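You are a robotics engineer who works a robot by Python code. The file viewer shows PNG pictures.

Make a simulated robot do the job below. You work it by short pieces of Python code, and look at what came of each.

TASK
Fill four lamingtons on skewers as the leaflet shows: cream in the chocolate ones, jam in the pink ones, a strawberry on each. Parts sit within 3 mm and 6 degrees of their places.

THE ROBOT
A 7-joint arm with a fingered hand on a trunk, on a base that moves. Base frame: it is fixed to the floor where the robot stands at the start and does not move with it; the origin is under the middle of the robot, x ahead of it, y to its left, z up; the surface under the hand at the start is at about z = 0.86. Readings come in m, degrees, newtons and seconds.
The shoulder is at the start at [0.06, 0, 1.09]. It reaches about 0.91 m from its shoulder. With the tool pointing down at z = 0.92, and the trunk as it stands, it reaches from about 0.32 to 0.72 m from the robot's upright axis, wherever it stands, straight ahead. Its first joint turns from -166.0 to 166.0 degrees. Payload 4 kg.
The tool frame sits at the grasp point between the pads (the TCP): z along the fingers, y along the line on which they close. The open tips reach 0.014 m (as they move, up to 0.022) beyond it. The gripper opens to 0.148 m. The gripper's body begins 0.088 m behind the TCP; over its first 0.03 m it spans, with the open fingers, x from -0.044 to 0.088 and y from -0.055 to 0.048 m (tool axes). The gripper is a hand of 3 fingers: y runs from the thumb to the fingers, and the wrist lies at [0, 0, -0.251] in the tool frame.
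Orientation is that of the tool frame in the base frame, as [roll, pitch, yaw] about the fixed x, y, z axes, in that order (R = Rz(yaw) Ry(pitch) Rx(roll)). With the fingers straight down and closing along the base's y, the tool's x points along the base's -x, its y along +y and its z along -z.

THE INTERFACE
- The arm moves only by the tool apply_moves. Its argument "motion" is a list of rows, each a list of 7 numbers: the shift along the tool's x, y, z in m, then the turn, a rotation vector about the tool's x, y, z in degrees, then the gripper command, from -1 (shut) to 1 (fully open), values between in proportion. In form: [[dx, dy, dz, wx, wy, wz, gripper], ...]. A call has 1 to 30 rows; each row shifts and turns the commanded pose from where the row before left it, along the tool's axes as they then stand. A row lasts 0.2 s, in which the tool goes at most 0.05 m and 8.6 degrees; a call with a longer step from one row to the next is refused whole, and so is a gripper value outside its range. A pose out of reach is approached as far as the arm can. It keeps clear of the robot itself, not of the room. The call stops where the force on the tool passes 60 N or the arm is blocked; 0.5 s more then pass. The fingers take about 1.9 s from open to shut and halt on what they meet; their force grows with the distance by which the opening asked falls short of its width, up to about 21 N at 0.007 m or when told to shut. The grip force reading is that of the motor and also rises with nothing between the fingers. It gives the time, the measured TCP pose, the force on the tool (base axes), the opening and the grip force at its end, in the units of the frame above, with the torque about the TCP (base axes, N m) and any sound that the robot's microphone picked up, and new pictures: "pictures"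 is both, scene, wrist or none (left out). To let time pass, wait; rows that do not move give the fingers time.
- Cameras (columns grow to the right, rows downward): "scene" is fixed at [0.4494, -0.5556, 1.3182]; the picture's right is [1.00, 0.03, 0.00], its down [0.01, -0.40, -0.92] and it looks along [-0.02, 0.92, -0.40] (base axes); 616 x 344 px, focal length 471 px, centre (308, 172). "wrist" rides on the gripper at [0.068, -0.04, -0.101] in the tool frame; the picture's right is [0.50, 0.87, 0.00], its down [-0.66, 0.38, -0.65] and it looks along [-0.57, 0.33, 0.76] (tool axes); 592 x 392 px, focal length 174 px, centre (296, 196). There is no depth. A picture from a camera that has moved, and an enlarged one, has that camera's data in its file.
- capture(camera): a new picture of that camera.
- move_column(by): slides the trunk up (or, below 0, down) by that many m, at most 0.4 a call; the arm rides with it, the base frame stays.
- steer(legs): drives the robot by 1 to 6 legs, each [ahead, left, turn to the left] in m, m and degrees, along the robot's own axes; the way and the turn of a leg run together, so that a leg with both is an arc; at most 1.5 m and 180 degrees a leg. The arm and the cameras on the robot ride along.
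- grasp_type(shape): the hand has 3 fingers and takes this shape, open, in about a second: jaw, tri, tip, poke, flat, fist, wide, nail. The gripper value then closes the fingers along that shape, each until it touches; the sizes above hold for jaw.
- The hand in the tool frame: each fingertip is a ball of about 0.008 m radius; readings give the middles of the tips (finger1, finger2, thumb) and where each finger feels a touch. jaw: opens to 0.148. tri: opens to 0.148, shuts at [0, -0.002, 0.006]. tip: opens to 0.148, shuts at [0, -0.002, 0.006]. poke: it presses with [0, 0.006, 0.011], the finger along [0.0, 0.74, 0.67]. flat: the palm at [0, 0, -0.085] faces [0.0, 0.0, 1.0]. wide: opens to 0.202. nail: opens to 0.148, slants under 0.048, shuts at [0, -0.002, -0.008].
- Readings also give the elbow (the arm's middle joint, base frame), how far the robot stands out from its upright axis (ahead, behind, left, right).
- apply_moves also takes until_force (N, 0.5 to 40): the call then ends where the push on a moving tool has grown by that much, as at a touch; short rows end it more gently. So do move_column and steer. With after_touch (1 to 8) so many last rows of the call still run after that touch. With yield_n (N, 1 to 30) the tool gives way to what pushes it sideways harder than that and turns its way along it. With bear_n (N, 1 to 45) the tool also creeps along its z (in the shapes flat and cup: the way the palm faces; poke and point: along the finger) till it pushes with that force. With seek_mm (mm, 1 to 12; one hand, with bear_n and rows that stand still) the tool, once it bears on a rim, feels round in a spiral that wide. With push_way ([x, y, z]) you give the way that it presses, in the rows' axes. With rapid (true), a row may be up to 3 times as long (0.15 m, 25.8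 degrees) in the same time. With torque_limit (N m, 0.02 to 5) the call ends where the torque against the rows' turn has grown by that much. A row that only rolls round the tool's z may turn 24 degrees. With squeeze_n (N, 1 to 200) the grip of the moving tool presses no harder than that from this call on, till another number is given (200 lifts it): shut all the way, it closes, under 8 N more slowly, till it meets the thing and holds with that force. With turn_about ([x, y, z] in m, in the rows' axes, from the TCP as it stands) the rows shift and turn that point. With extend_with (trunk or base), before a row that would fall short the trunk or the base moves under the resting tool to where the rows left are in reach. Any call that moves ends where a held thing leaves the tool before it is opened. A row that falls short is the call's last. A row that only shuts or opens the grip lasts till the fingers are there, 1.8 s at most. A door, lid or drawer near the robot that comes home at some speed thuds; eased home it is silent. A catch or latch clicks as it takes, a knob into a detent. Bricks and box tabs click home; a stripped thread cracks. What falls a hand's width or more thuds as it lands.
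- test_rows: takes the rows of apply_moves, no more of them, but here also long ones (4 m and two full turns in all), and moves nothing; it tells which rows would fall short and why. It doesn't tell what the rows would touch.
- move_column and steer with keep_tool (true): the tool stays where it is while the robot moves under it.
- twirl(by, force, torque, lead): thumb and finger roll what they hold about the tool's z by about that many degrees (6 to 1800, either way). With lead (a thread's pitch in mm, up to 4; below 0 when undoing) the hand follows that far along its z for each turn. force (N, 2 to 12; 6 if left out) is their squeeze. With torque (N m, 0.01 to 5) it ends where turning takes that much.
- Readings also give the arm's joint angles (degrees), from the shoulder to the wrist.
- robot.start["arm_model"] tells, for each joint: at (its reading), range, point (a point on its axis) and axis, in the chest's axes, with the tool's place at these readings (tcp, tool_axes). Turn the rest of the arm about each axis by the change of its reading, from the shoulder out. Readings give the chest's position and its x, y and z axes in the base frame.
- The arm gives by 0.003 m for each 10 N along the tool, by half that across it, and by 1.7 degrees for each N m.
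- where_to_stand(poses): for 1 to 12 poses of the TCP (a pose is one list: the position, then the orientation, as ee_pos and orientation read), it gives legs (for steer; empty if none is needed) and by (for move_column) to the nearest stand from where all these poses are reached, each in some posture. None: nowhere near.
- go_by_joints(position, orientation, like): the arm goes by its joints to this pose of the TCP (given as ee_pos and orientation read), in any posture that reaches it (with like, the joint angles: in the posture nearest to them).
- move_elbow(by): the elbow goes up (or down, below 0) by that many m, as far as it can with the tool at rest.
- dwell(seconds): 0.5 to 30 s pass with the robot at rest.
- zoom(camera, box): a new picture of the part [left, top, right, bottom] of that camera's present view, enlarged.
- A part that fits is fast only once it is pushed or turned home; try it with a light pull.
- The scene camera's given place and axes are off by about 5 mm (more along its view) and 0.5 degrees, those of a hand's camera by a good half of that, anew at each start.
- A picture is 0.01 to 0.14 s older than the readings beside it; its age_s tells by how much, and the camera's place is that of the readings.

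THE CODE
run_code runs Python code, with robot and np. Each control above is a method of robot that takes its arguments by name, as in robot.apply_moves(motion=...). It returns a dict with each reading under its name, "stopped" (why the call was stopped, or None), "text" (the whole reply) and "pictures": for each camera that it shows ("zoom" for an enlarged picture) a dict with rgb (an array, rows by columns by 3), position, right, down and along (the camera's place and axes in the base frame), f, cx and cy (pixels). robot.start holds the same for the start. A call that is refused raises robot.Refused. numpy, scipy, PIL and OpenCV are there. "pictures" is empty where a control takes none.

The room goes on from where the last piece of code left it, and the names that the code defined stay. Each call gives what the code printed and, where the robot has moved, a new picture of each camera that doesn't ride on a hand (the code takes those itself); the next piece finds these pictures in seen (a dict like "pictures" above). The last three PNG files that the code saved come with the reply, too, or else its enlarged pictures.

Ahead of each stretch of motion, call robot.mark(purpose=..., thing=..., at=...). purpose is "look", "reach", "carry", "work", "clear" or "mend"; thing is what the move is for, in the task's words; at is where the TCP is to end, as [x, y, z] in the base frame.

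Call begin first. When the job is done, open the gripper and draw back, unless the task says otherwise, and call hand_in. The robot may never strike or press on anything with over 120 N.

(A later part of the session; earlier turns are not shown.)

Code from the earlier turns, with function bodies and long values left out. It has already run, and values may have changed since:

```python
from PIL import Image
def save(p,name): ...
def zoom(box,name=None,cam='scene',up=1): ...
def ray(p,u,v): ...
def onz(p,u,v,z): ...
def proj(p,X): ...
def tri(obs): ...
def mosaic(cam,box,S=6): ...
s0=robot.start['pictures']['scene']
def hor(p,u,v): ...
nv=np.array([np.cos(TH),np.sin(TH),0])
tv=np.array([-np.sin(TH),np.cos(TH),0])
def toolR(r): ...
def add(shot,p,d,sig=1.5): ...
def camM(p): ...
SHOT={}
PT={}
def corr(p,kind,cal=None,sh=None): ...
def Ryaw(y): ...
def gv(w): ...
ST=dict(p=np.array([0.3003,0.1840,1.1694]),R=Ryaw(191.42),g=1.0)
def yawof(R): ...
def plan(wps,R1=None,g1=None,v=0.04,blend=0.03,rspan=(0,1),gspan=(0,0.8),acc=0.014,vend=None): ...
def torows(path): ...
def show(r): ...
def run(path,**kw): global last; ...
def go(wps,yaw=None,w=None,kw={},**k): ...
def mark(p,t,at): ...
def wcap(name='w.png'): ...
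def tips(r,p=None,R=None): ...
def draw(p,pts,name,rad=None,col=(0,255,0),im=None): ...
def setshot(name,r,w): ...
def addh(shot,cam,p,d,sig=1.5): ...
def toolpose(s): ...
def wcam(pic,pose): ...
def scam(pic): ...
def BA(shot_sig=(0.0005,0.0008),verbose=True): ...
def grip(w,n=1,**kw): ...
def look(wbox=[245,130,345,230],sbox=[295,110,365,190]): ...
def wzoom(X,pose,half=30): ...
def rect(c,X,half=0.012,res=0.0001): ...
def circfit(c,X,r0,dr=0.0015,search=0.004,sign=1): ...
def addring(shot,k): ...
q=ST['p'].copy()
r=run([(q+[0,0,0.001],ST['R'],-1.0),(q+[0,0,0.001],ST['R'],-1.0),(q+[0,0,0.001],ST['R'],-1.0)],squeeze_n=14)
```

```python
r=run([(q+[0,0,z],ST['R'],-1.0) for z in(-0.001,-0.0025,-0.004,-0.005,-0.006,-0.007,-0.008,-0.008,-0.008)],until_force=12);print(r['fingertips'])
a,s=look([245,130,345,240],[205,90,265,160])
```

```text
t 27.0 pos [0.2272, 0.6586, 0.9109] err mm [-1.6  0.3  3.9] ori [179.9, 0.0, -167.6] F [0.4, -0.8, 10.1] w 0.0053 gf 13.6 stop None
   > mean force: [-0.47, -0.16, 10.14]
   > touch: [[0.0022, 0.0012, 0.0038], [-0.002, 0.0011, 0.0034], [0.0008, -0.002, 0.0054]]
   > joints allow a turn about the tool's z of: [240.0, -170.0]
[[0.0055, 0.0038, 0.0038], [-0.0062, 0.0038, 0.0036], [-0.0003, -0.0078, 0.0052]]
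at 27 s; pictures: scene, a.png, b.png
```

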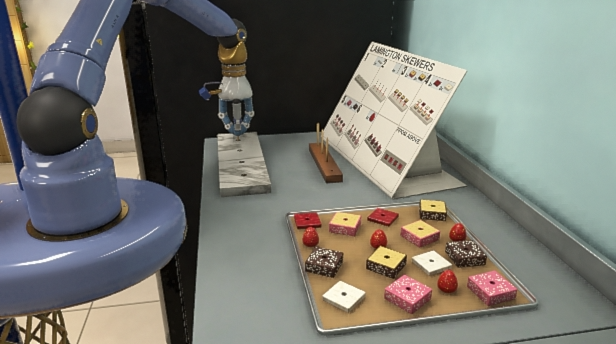

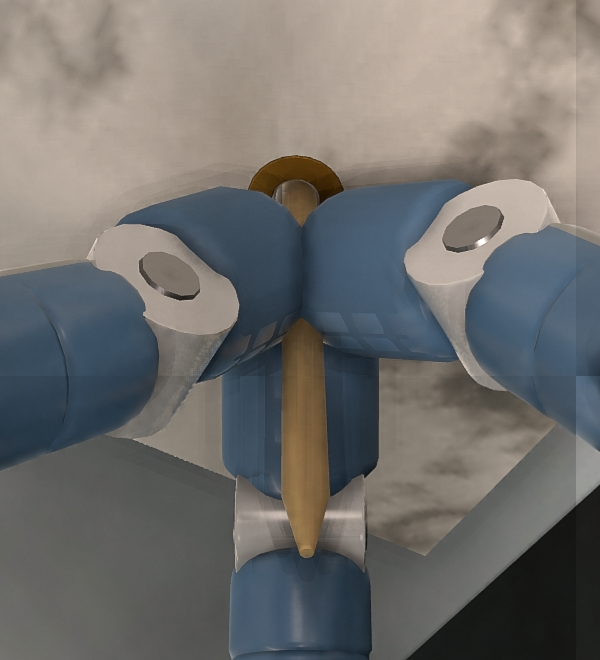

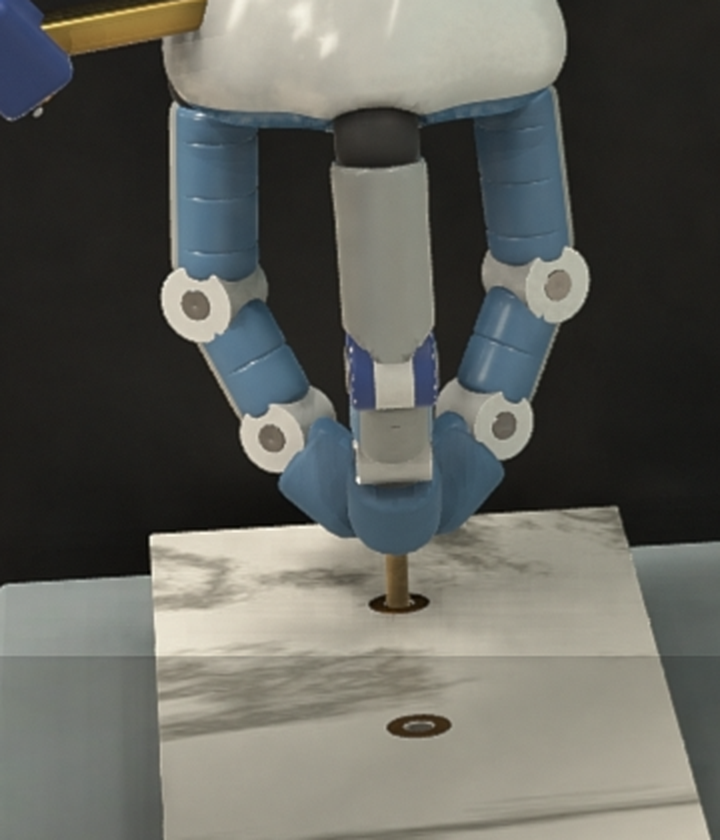

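```python
def seq(*steps):
    """chain path pieces; each step is a function of the (virtual) commanded state"""
    keep=dict(ST);out=[]
    for f in steps:
        pp=f();out+=pp;ST.update(p=pp[-1][0],R=pp[-1][1],g=pp[-1][2])
    ST.update(keep);return out
def rel(ds,w=None): return [(ST['p']+np.array(d,float),ST['R'],ST['g'] if w is None else gv(w)) for d in ds]
mark('clear','skewer',ST['p']+[0,0,0.06])
r=run(rel([[0,0,0.004],[0,0,0.004],[0,0,0.004]],w=0.026),squeeze_n=7)
def reach_skewer(k):
    X=PT[k];mark('reach','skewer',[X[0],X[1],0.915]);p=ST['p']
    r=go([[p[0],p[1],0.995],[X[0],X[1],0.995],[X[0],X[1],0.915]],blend=[0.025,0.025],w=0.024);return r
r=reach_skewer('k3');print(r['fingertips'])
a,s=look([245,130,345,240],[295,100,365,180]);setshot('w6',r,a);w6A=a
sk1=zoom([220,110,260,150],'c.png')
```

```text
t 28.1 pos [0.2292, 0.6579, 0.911] err mm [ 0.4 -0.4  0. ] ori [-179.9, -0.1, -167.5] F [-0.4, 0.1, 0.7] w 0.024 gf 0.1 stop None
   > mean force: [0.1, -0.05, 1.09]
   > joints allow a turn about the tool's z of: [240.0, -170.0]
t 31.3 pos [0.4692, 0.5129, 0.9147] err mm [ 0.2  0.1 -0.3] ori [-179.9, -0.2, -167.4] F [-0.8, -0.6, 0.9] w 0.0257 gf 0.0 stop None
   > joints allow a turn about the tool's z of: [270.0, -140.0]
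[[0.0183, 0.011, 0.0057], [-0.0183, 0.0094, 0.0045], [0.0006, -0.0211, 0.006]]
w6 tool [0.4688 0.5135 0.915 ] cam-ee mm [-0.8526  1.1906  0.5342] rot diff deg [ 0.0095 -0.0732 -0.1191]
at 31 s; pictures: scene, a.png, b.png, c.png
```

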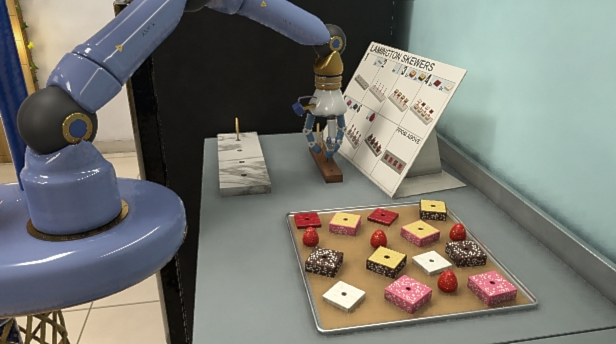

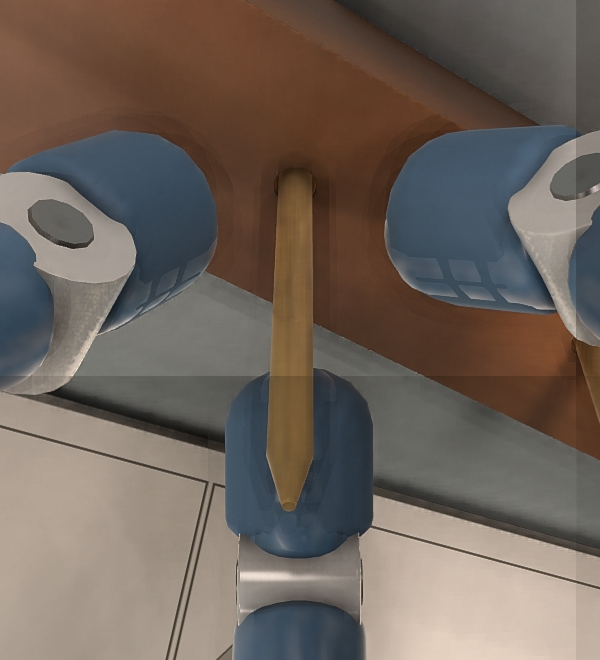

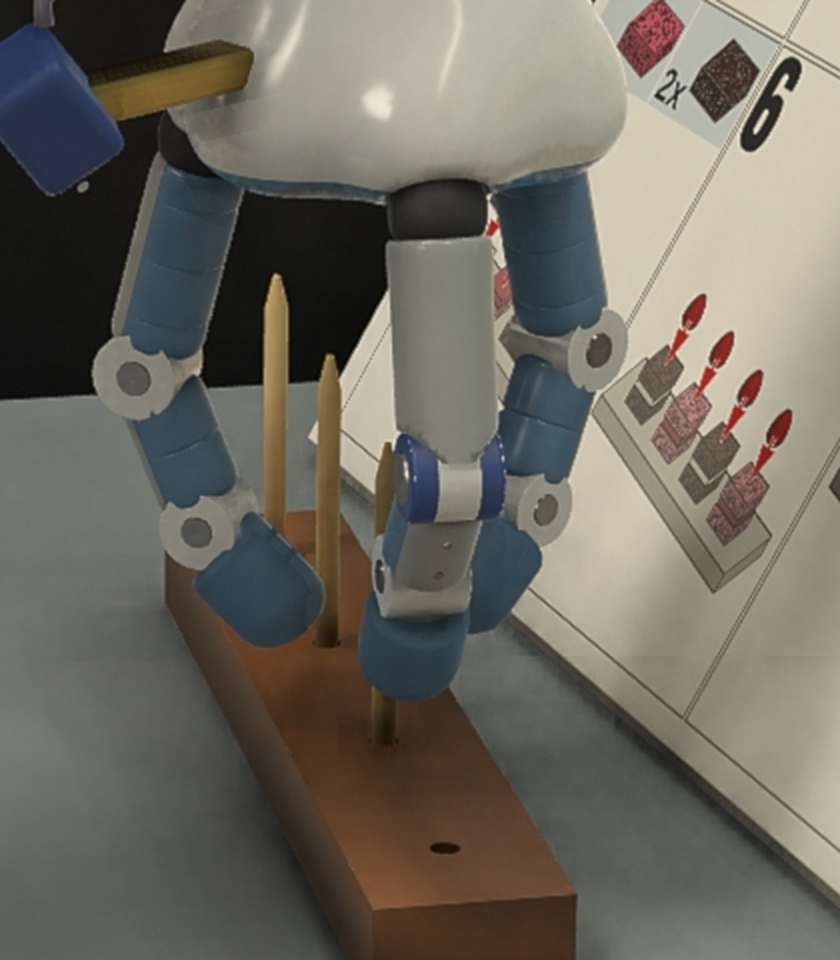

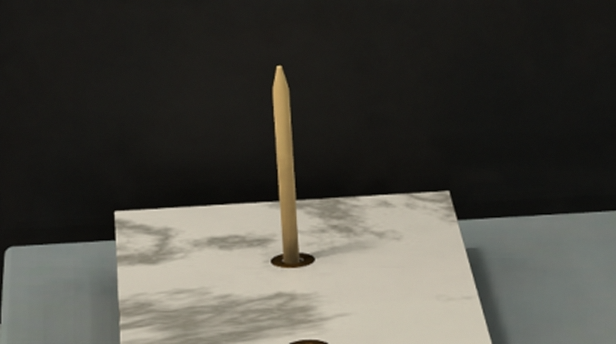

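```python
I0=(np.zeros(3),np.eye(3))
def intool(pic,u,v,z): return onz(wcam(pic,I0),u+.5,v+.5,z)
t=intool(w6A,288,506,-0.0288);b=intool(w6A,295,185,0.0352);print(t,b)
print(onz(scam(sk1),279.5,66,0.9445), tri([(scam(sk1),279.5,66),(dict(position=PT['h1'],along=np.array([0,0,1.]),right=nv,down=tv,f=1,cx=0,cy=0),0,0)]))
off=(0.4*t+0.6*b)*[1,1,0]-[-0.0002,0.0002,0];d=ST['R']@off;print(d)
r=run(seq(lambda:rel([d],w=0.016),lambda:rel([[0,0,0]]*2,w=0.003)));print(r['fingertips'])
a,s=look([245,130,345,240],[295,100,365,180])
```

```text
[-0.0002 -0.0014 -0.0288] [-0.0001 -0.0014  0.0352]
[0.2273 0.6604 0.9445] (array([0.2282, 0.6572, 0.9455]), [np.float64(0.00032507183625252027), np.float64(0.00032507183625246817)])
[ 0.0003 -0.0016 -0.    ]
t 33.0 pos [0.4688, 0.5121, 0.9147] err mm [-0.5  0.9 -0.3] ori [-179.9, -0.1, -167.5] F [0.0, 0.2, 0.2] w 0.0047 gf 5.0 stop None
   > mean force: [0.49, 0.2, -0.18]
   > touch: [[0.002, 0.0015, 0.0043], [-0.0028, 0.0025, 0.0053], [-0.001, -0.0018, 0.0047]]
   > joints allow a turn about the tool's z of: [270.0, -140.0]
[[0.0071, 0.0046, 0.0047], [-0.0076, 0.0055, 0.0048], [0.0005, -0.0072, 0.0046]]
at 33 s; pictures: scene, a.png, b.png
```

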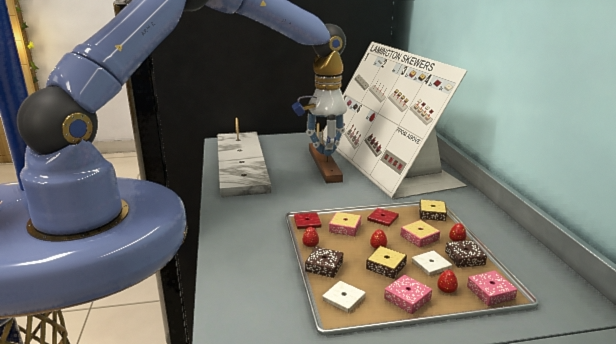

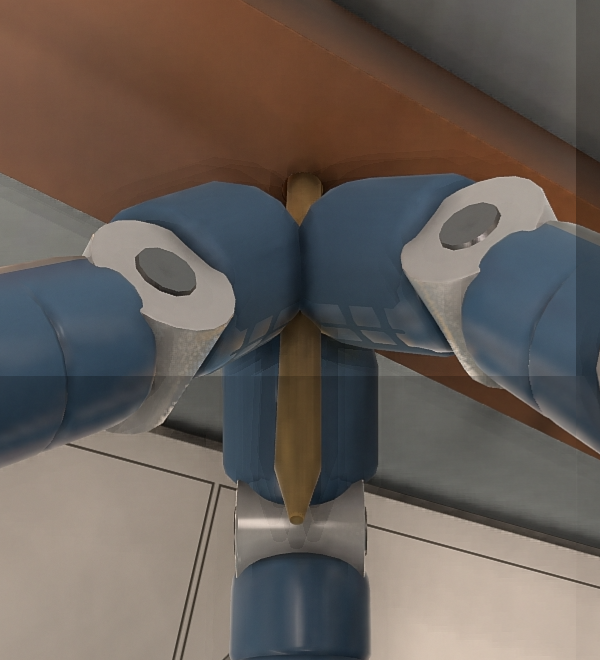

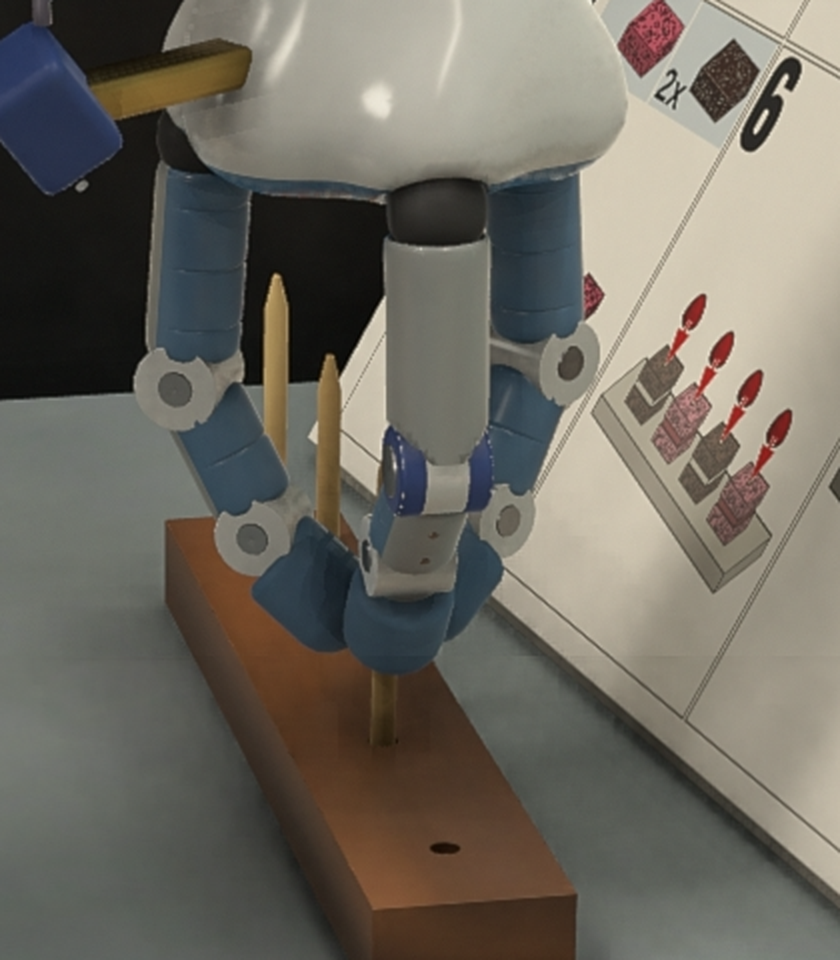

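```python
def carry_skewer(hk,shot):
    h=PT[hk];mark('carry','skewer',[h[0],h[1],0.915])
    p0=ST['p'].copy()
    r=run(seq(lambda:rel([[0,0,0.003],[0,0,0.010],[0,0,0.020]]),lambda:plan([p0+[0,0,0.06],[h[0],h[1],0.975],[h[0],h[1],0.943]],blend=[0.02,0.03])))
    u,v=proj(scam(s0),h);a,s=look([245,130,345,240],[int(u)-25,int(v)-45,int(u)+25,int(v)+10]);setshot(shot,r,a)
    return a,s
w7A,s7=carry_skewer('h2','w7')
addring('w7','h2');addring('w7','h3');addring('w7','h4')
```

```text
t 36.2 pos [0.2443, 0.5784, 0.9432] err mm [-1.2 -0.6  0.2] ori [-179.9, -0.1, -167.5] F [0.8, 0.1, -0.5] w 0.0038 gf 3.4 stop None
   > touch: [[0.002, 0.0021, 0.0044], [-0.0021, 0.0024, 0.0048], [-0.0012, -0.0023, 0.0055]]
   > joints allow a turn about the tool's z of: [260.0, -180.0]
w7 tool [0.2444 0.5786 0.943 ] cam-ee mm [ 0.1296  0.4704 -0.4141] rot diff deg [ 0.0636 -0.0876 -0.1283]
h2 [0.2455 0.579  0.8813] d mm [0.0286 0.0136 0.    ] r 0.00698 score 54
h3 [0.2623 0.5009 0.8813] d mm [0.0399 0.0932 0.    ] r 0.007 score 60
h4 [0.2792 0.4227 0.8813] d mm [0.3256 0.413  0.    ] r 0.00703 score 60
at 36 s; pictures: scene, a.png, b.png
```

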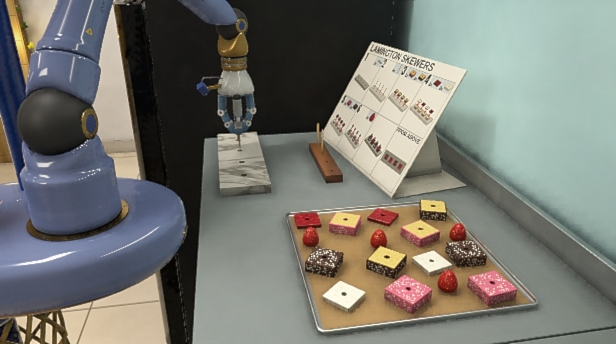

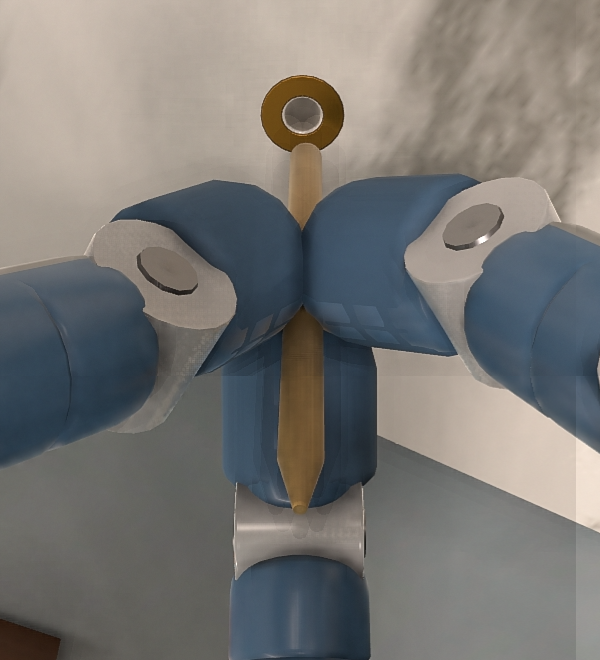

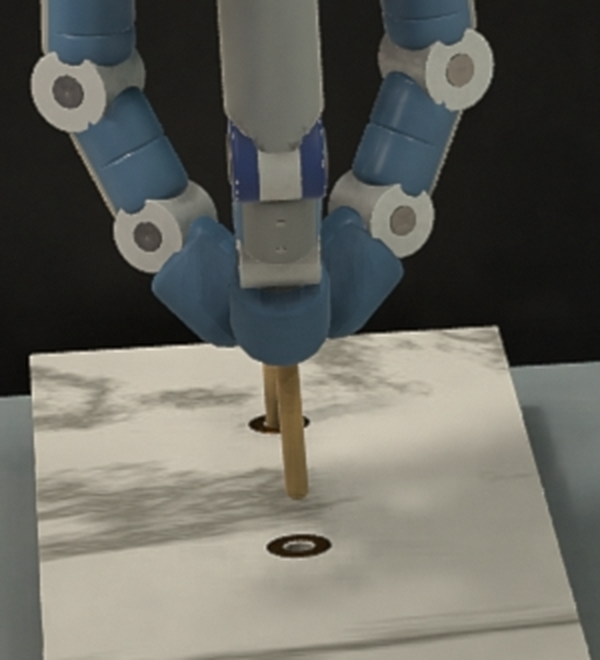

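```python
def insert(hk,shot,a,s,wuv,suv):
    cw,cs=wcam(a,shot),scam(s)
    B,e=tri([(cw,wuv[0]+.5,wuv[1]+.5),(cs,suv[0]/2,suv[1]/2)]);p,R=toolpose(shot)
    Hh,_,_=circfit(cw,PT[hk],0.007,0.0005)
    d=Hh-B;print('lower end',B,np.round(e,5),'to hole mm',1000*d,'in tool',R.T@(B-p))
    assert np.hypot(*d[:2])<0.005 and max(e)<0.0006
    ST['p']=p.copy();q=p+[d[0],d[1],0];gap=-d[2]
    zs=[-gap*0.4,-gap+0.003]+list(np.arange(-gap+0.001,-gap-0.0215,-0.002))
    r=run([(q+[0,0,z],ST['R'],ST['g']) for z in zs],until_force=2.0)
    print('depth',Hh[2]-(r['ee_pos'][2]-(p[2]-B[2])));return r
r=insert('h2','w7',w7A,s7,(306,157),(296.5,496))
a,s=look([245,130,345,240],[214,105,264,160])
```

```text
lower end [0.2456 0.5804 0.8927] [0.0007 0.0007] to hole mm [ -0.1115  -1.3541 -11.4187] in tool [-0.0016  0.0015  0.0503]
Traceback (most recent call last):
  File "code33", line 12, in <module>
    r=insert('h2','w7',w7A,s7,(306,157),(296.5,496))
  File "code33", line 7, in insert
    assert np.hypot(*d[:2])<0.005 and max(e)<0.0006
           ^^^^^^^^^^^^^^^^^^^^^^^^^^^^^^^^^^^^^^^^
AssertionError
at 36 s; pictures: none, as the robot has not moved
```

```python
addh('w7','S',s7,{'@d3b':(148/2-.25,236/2-.25),'@-d3b':(402/2-.25,221/2-.25),'@m3b':(68/2-.25,92/2-.25),'@-m3b':(459/2-.25,70/2-.25)},1.2);addh('w7','W',w7A,{'@d3b':(472,225)},2.5)
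sd=BA();print(SHOT['w7'])
cw,cs=wcam(w7A,'w7'),scam(s7)
print(proj(cs,PT['h2'])*2,proj(cw,PT['h2']))
print(tri([(cw,306.5,157.5),(cs,296.5/2,496/2)]),PT['h2'])
Image.fromarray(w7A['rgb'][60:240,220:400]).resize((900,900),Image.LANCZOS).save('a.png')
Image.fromarray(s7['rgb'][200:290,105:195]).resize((900,900),Image.LANCZOS).save('b.png')
print(s7['rgb'].shape,s7['cx'],s7['cy'])
```

```text
rms 0.6355112209768321 S [-0.0013  0.0027  0.0032  0.0033  0.0021  0.0017] W [ 0.0008  0.0014  0.0019  0.0001 -0.0038  0.0004] sdW [0.0002 0.0006 0.0008 0.0012 0.001  0.0011]
[ 0.     -0.0001 -0.0001  0.      0.0001 -0.0002]
[300.6304 546.5893] [302.7383 115.5232]
(array([0.2455, 0.5802, 0.8928]), [np.float64(0.0006432970805915056), np.float64(0.0006432970805914901)]) [0.2454 0.579  0.8813]
(330, 300, 3) 558.0 402.0
at 36 s; pictures: a.png, b.png
```

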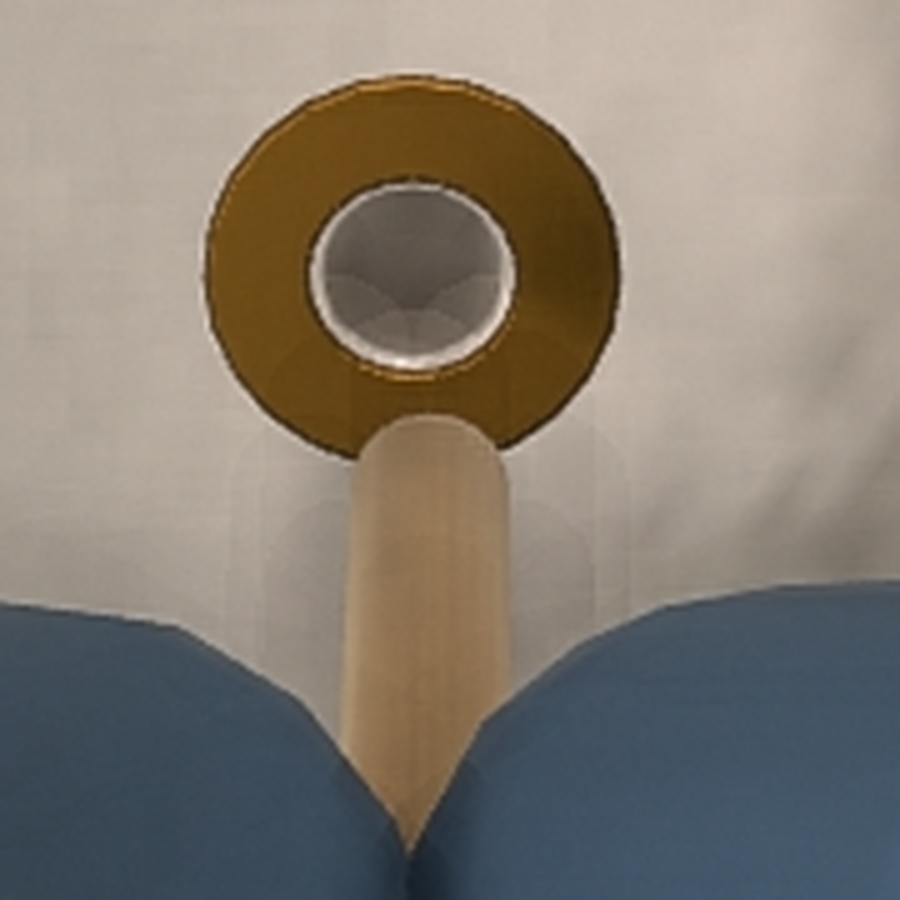

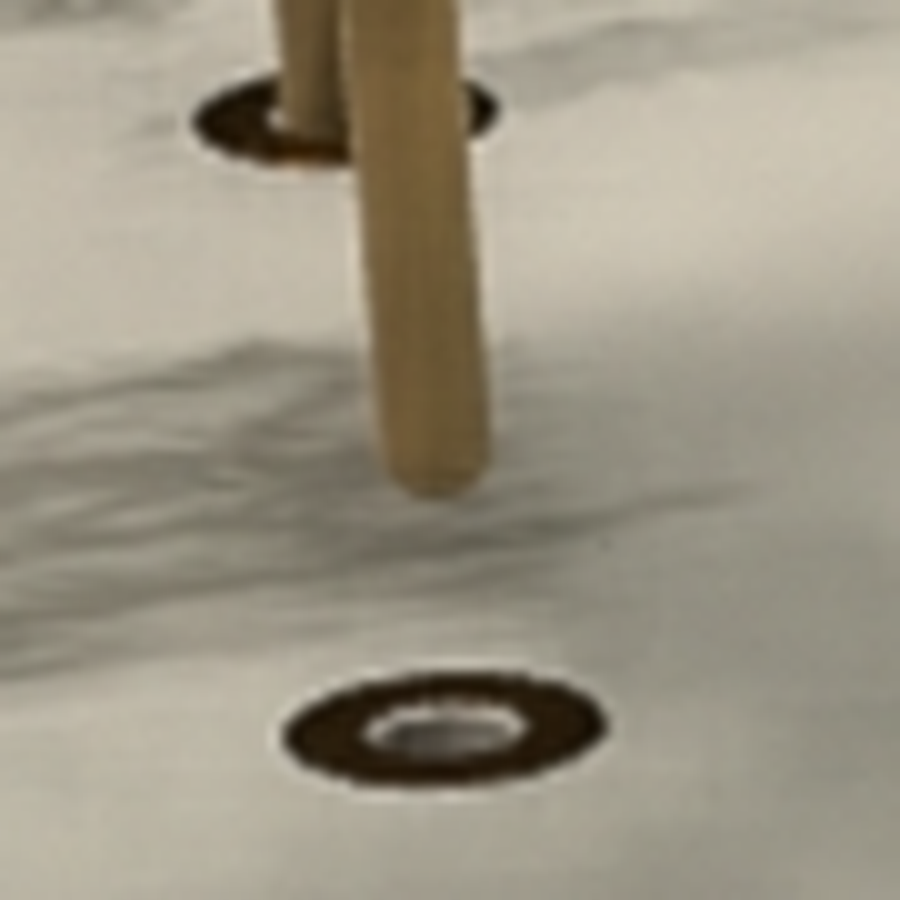

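```python
def insert(hk,shot,a,s,wuv,suv,sh):
    """wuv: top of the end's outline in the wrist mosaic; suv: bottom of the end, sh: hole centre, in the doubled scene mosaic"""
    cw,cs=wcam(a,shot),scam(s)
    Hh,_,_=circfit(cw,PT[hk],0.007,0.0005)
    su=(np.array(suv)-sh)/2+proj(cs,Hh)-[0,1.4]
    B,e=tri([(cw,wuv[0]+.5,wuv[1]+10.5),(cs,*su)]);p,R=toolpose(shot)
    d=Hh-B;print('lower end',B,np.round(e,5),'to hole mm',1000*d,'in tool',R.T@(B-p))
    assert np.hypot(*d[:2])<0.005 and max(e)<0.0005
    ST['p']=p.copy();q=p+[d[0],d[1],0];gap=-d[2]
    zs=[-gap*0.4,-gap+0.003]+list(np.arange(-gap+0.001,-gap-0.0215,-0.002))
    r=run([(q+[0,0,z],ST['R'],ST['g']) for z in zs],until_force=2.0)
    print('depth',Hh[2]-(r['ee_pos'][2]-(p[2]-B[2])));return r
r=insert('h2','w7',w7A,s7,(306,142.5),(297.8,499.6),(299,546))
a,s=look([245,130,345,240],[214,105,264,160])
```

```text
lower end [0.2457 0.5802 0.8922] [0.0001 0.0001] to hole mm [ -0.2772  -1.2502 -10.9255] in tool [-0.0017  0.0013  0.0507]
t 39.5 pos [0.2443, 0.5779, 0.9156] err mm [0. 0. 0.] ori [-179.9, -0.1, -167.4] F [-1.2, 0.9, -0.1] w 0.0055 gf 6.0 stop stopped in row 14: the force on the tool changed by as much as was asked; the commanded pose now lies on the row's line, as far along as the tool got
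   > touch: [[0.0013, 0.0015, 0.006], [-0.0034, 0.0022, 0.0054], [-0.001, -0.0023, 0.005]]
   > joints allow a turn about the tool's z of: [260.0, -180.0]
   > stopped in row 14: the force on the tool changed by as much as was asked; the commanded pose now lies on the row's line, as far along as the tool got
depth 0.016395775751850583
at 39 s; pictures: scene, a.png, b.png
```

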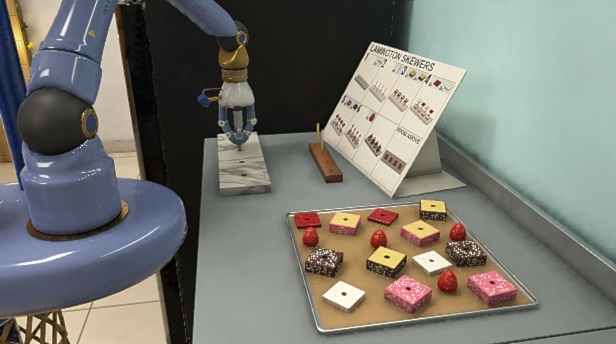

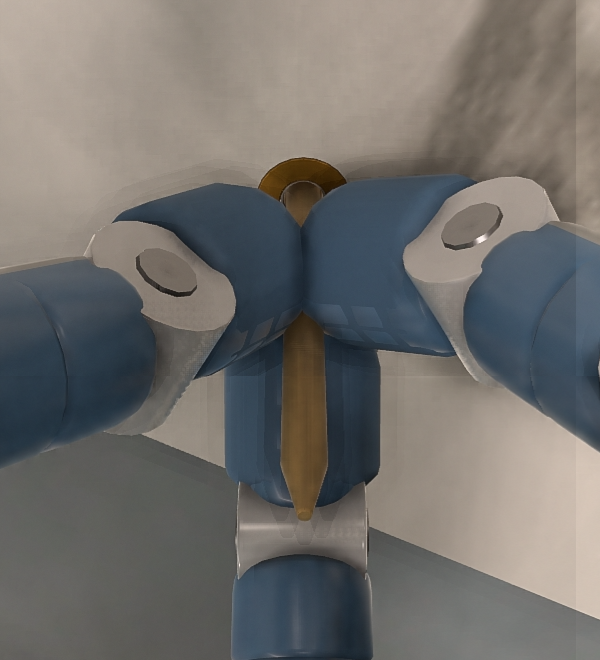

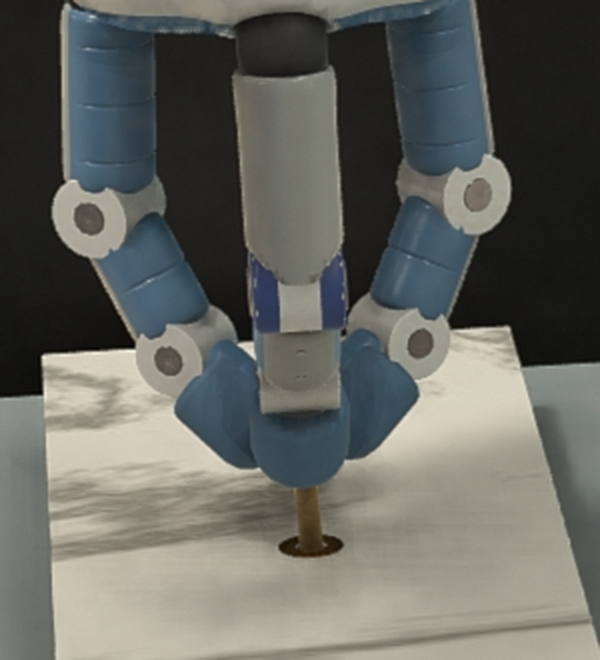

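```python
def release(thing,w,n=2):
    mark('clear',thing,ST['p']+[0,0,0.07]);return run(rel([[0,0,0]]*n,w=w))
release('skewer',0.024)
PT['k2g']=PT['k2']+[0.0001,-0.0009,0]
r=reach_skewer('k2g')
a,s=look([245,130,345,240],[290,95,360,175]);setshot('w8',r,a);w8A=a
```

```text
t 41.0 pos [0.2444, 0.5779, 0.9157] err mm [0.1 0.  0.1] ori [-179.9, -0.1, -167.5] F [0.0, -0.1, 0.1] w 0.0235 gf 0.0 stop None
   > mean force: [-0.08, -0.01, -0.01]
   > joints allow a turn about the tool's z of: [260.0, -180.0]
t 43.9 pos [0.4581, 0.5669, 0.9137] err mm [ 0.2 -0.  -1.3] ori [-179.9, -0.1, -167.4] F [-0.1, 0.7, 0.5] w 0.0237 gf 0.2 stop None
   > joints allow a turn about the tool's z of: [260.0, -130.0]
w8 tool [0.4571 0.5671 0.9133] cam-ee mm [-2.0633  0.3867 -0.7065] rot diff deg [ 0.0775 -0.09   -0.1235]
at 44 s; pictures: scene, a.png, b.png
```

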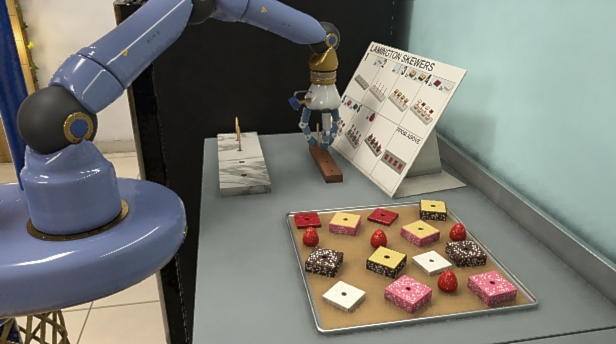

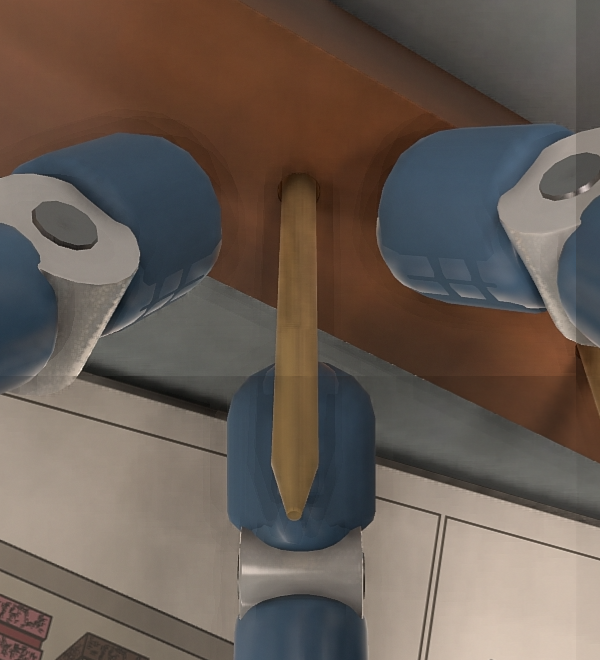

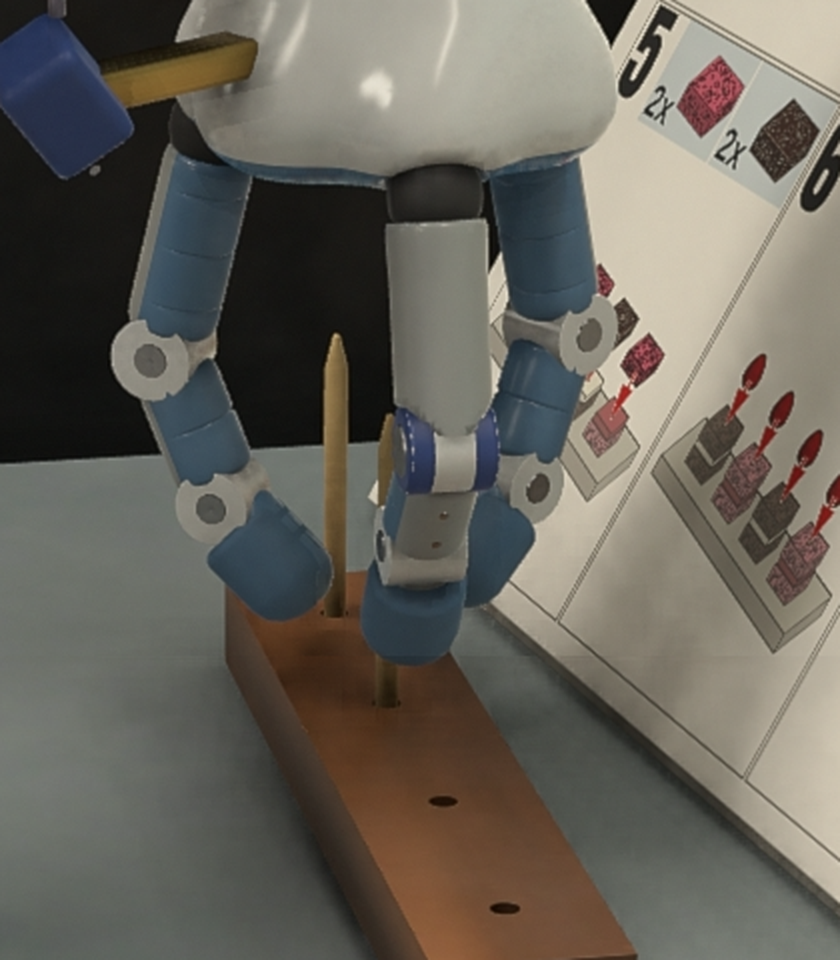

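```python
def pinch_skewer(a,shot,tuv,buv):
    z=toolpose(shot)[0][2]
    t=intool(a,*tuv,z-0.9436);b=intool(a,*buv,z-0.8795);off=(0.4*t+0.6*b)*[1,1,0]-[-0.0002,0.0002,0];d=ST['R']@off;print(t,b,d)
    r=run(seq(lambda:rel([d],w=0.016),lambda:rel([[0,0,0]],w=0.0025)))
    assert 'touch' in r and len(r['touch'])==3 and r['grip_width']>0.0035
pinch_skewer(w8A,'w8',(293,515),(298,191))
w9A,s9=carry_skewer('h3','w9')
def close(a,s):
    A=Image.fromarray(a['rgb'][50:230,210:390]).resize((720,720),Image.LANCZOS);B=Image.fromarray(s['rgb'][200:290,105:195]).resize((720,720),Image.LANCZOS)
    Image.fromarray(np.hstack([np.array(A),np.array(B)])).save('c.png')
close(w9A,s9)
```

```text
[ 0.0003 -0.0011 -0.0303] [-0.     -0.0009  0.0338] [-0.     -0.0012 -0.    ]
t 45.6 pos [0.4582, 0.5658, 0.913] err mm [ 0.4  0.1 -2. ] ori [-179.9, -0.1, -167.4] F [0.0, 0.7, 1.1] w 0.0032 gf 7.2 stop None
   > touch: [[0.0013, 0.0011, 0.005], [-0.0039, 0.0013, 0.0048], [-0.0005, -0.0029, 0.0053]]
   > joints allow a turn about the tool's z of: [260.0, -130.0]
Traceback (most recent call last):
  File "code37", line 7, in <module>
    pinch_skewer(w8A,'w8',(293,515),(298,191))
    ~~~~~~~~~~~~^^^^^^^^^^^^^^^^^^^^^^^^^^^^^^
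  File "code37", line 6, in pinch_skewer
    assert 'touch' in r and len(r['touch'])==3 and r['grip_width']>0.0035
           ^^^^^^^^^^^^^^^^^^^^^^^^^^^^^^^^^^^^^^^^^^^^^^^^^^^^^^^^^^^^^^
AssertionError
at 46 s; pictures: scene
```

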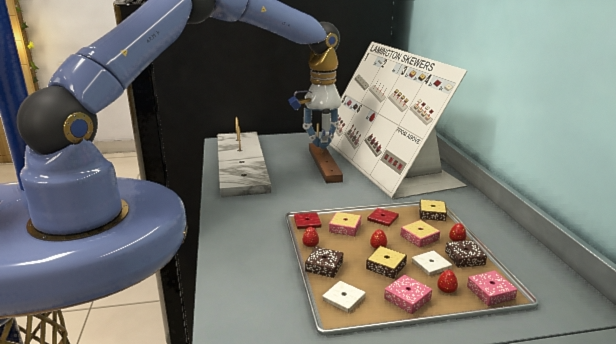

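```python
def pinch_skewer(a,shot,tuv,buv):
    z=toolpose(shot)[0][2]
    t=intool(a,*tuv,z-0.9436);b=intool(a,*buv,z-0.8795);off=(0.4*t+0.6*b)*[1,1,0]-[-0.0002,0.0002,0];d=ST['R']@off;print(t,b,d)
    r=run(seq(lambda:rel([d],w=0.016),lambda:rel([[0,0,0]],w=0.0025)))
    assert 'touch' in r and len(r['touch'])==3
def close(a,s):
    A=Image.fromarray(a['rgb'][50:230,210:390]).resize((720,720),Image.LANCZOS);B=Image.fromarray(s['rgb'][200:290,105:195]).resize((720,720),Image.LANCZOS)
    Image.fromarray(np.hstack([np.array(A),np.array(B)])).save('c.png')
print(last['touch'])
ST['p'][2]=0.9138
w9A,s9=carry_skewer('h3','w9')
close(w9A,s9)
```

```text
[[0.0013, 0.0011, 0.005], [-0.0039, 0.0013, 0.0048], [-0.0005, -0.0029, 0.0053]]
t 48.5 pos [0.2615, 0.4996, 0.9454] err mm [-0.7 -1.1  2.4] ori [-179.9, -0.1, -167.4] F [-0.5, 0.4, 0.9] w 0.0027 gf 7.0 stop None
   > touch: [[0.0002, 0.0015, 0.0064], [-0.0036, 0.001, 0.0043], [-0.0005, -0.0025, 0.0053]]
   > joints allow a turn about the tool's z of: [270.0, -180.0]
w9 tool [0.2618 0.5005 0.9445] cam-ee mm [ 0.6843  1.7193 -1.7721] rot diff deg [ 0.009  -0.0235 -0.1371]
at 49 s; pictures: scene, a.png, b.png, c.png
```

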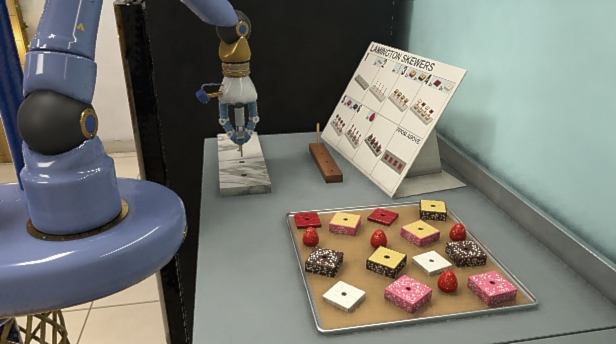

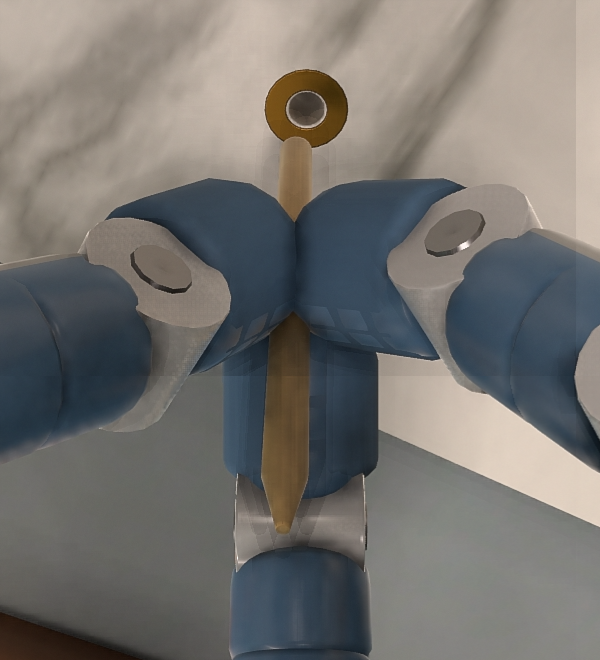

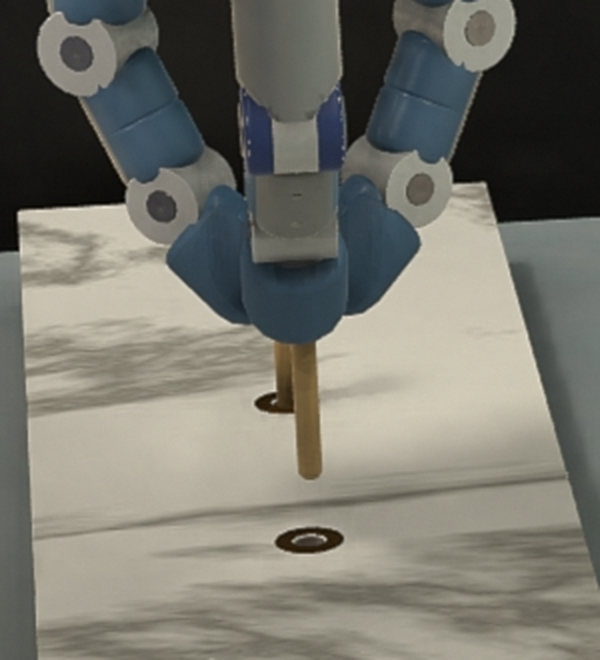

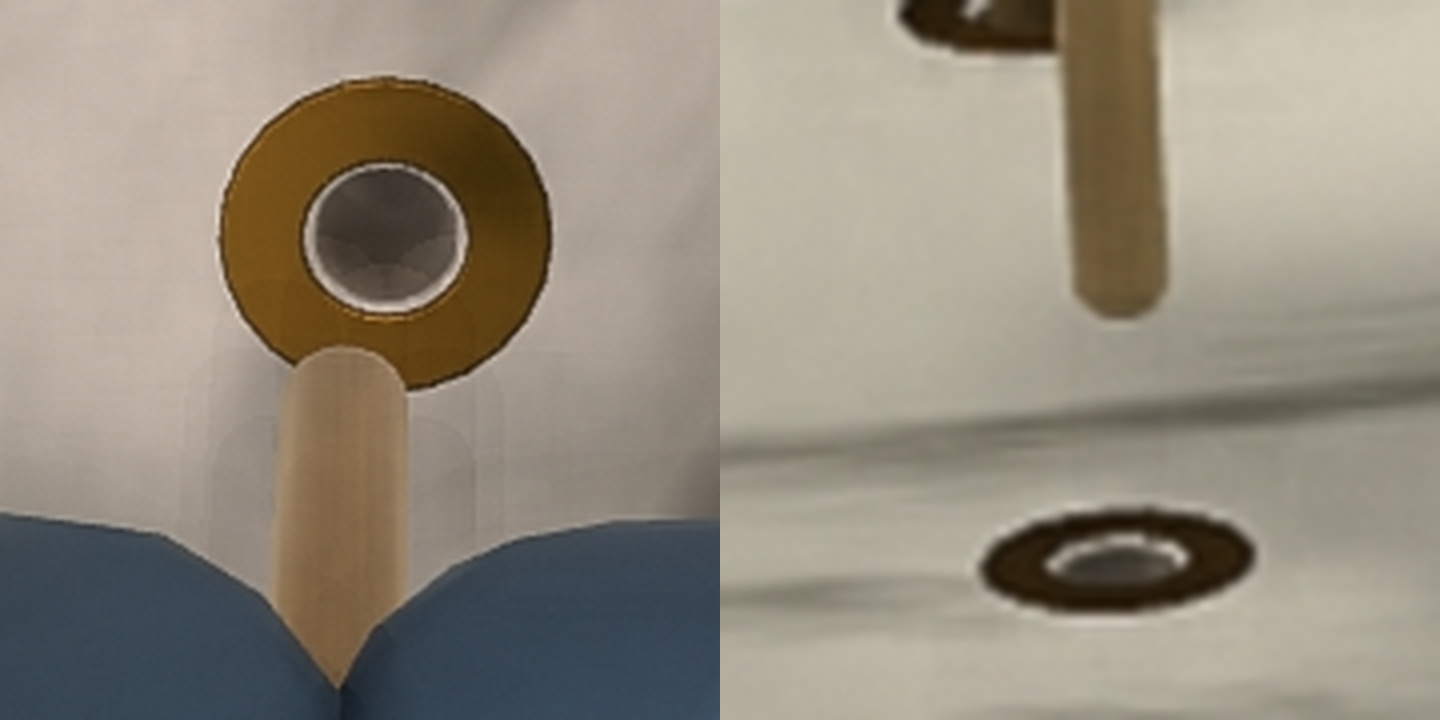

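```python
def insertc(hk,shot,a,s,w,e,h):
    return insert(hk,shot,a,s,(210+w[0]/4-.5,50+w[1]/4),(210+(e[0]-720)/4,400+e[1]/4),(210+(h[0]-720)/4,400+h[1]/4))
addring('w9','h3');addring('w9','h4')
r=insertc('h3','w9',w9A,s9,(345,346),(1121,319),(1118,561))
a,s=look([245,130,345,240],[214,110,264,170])
```

```text
h3 [0.2622 0.501  0.8814] d mm [0.0053 0.2925 0.    ] r 0.00701 score 54
h4 [0.2792 0.4226 0.8813] d mm [ 0.2443 -0.053   0.    ] r 0.00704 score 60
lower end [0.2631 0.4997 0.8956] [0.0003 0.0003] to hole mm [ -0.936    1.3617 -14.2275] in tool [-0.0011 -0.001   0.0489]
t 51.8 pos [0.2611, 0.5016, 0.9138] err mm [0. 0. 0.] ori [-179.9, -0.1, -167.4] F [-0.2, -0.7, 1.7] w 0.003 gf 6.8 stop stopped in row 14: the force on the tool changed by as much as was asked; the commanded pose now lies on the row's line, as far along as the tool got
   > touch: [[0.0002, 0.001, 0.0053], [-0.0038, 0.0009, 0.0048], [-0.0011, -0.0028, 0.0052]]
   > joints allow a turn about the tool's z of: [270.0, -180.0]
   > stopped in row 14: the force on the tool changed by as much as was asked; the commanded pose now lies on the row's line, as far along as the tool got
depth 0.016486488675820032
at 52 s; pictures: scene, a.png, b.png
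```

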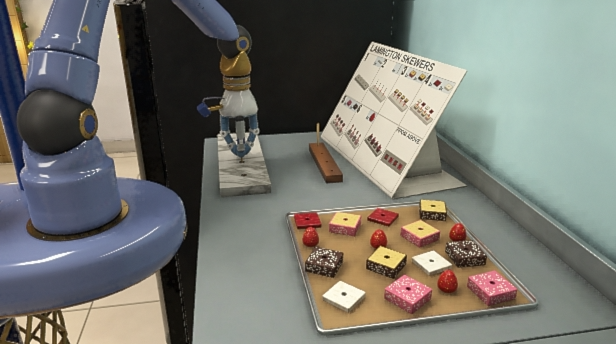

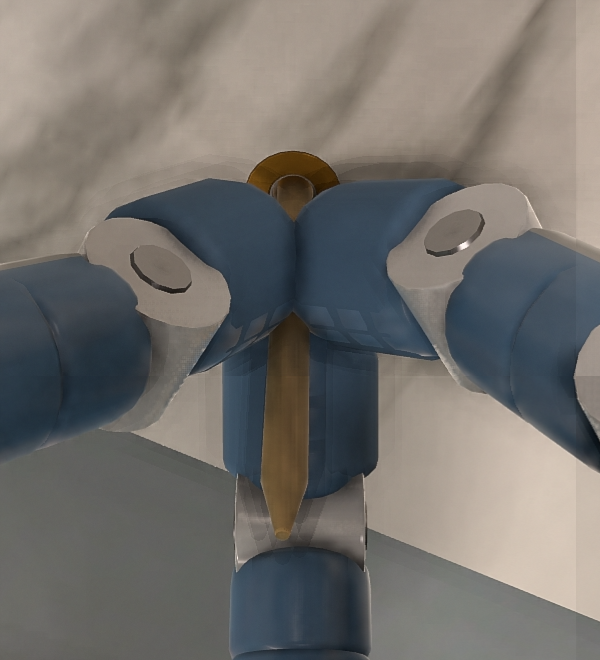

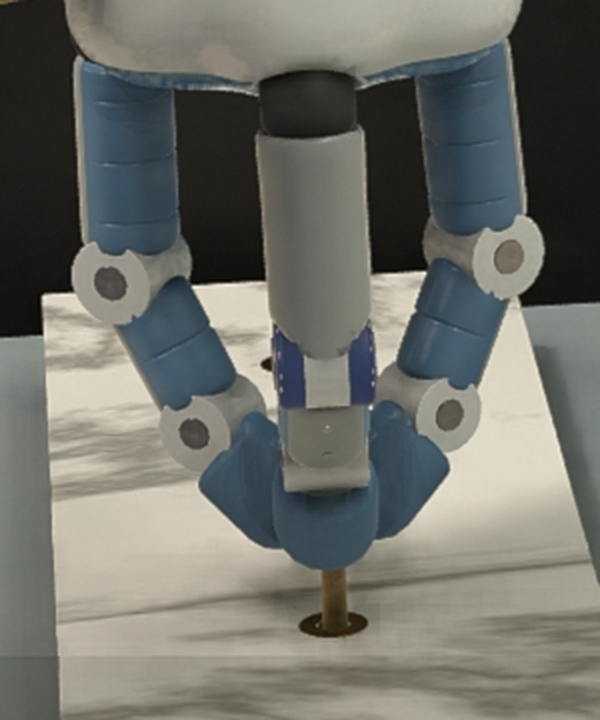

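```python
release('skewer',0.024)
PT['k1g']=PT['k1']+[0.0001,-0.0012,0]
r=reach_skewer('k1g')
a,s=look([245,130,345,240],[285,90,355,170]);setshot('w10',r,a);w10A=a
```

```text
t 53.3 pos [0.2612, 0.5016, 0.9134] err mm [ 0.1  0.  -0.4] ori [-179.9, -0.1, -167.5] F [-0.6, 1.1, 0.5] w 0.0249 gf 0.1 stop None
   > mean force: [0.05, -0.12, 0.54]
   > joints allow a turn about the tool's z of: [270.0, -180.0]
t 56.5 pos [0.4467, 0.6216, 0.9146] err mm [ 0.3  0.5 -0.4] ori [-179.9, -0.1, -167.5] F [-0.2, 0.4, -0.6] w 0.025 gf 0.1 stop None
   > joints allow a turn about the tool's z of: [250.0, -120.0]
w10 tool [0.4479 0.6215 0.9138] cam-ee mm [ 2.4929 -0.1934 -1.5162] rot diff deg [ 0.1018 -0.0486 -0.1234]
at 56 s; pictures: scene, a.png, b.png
```

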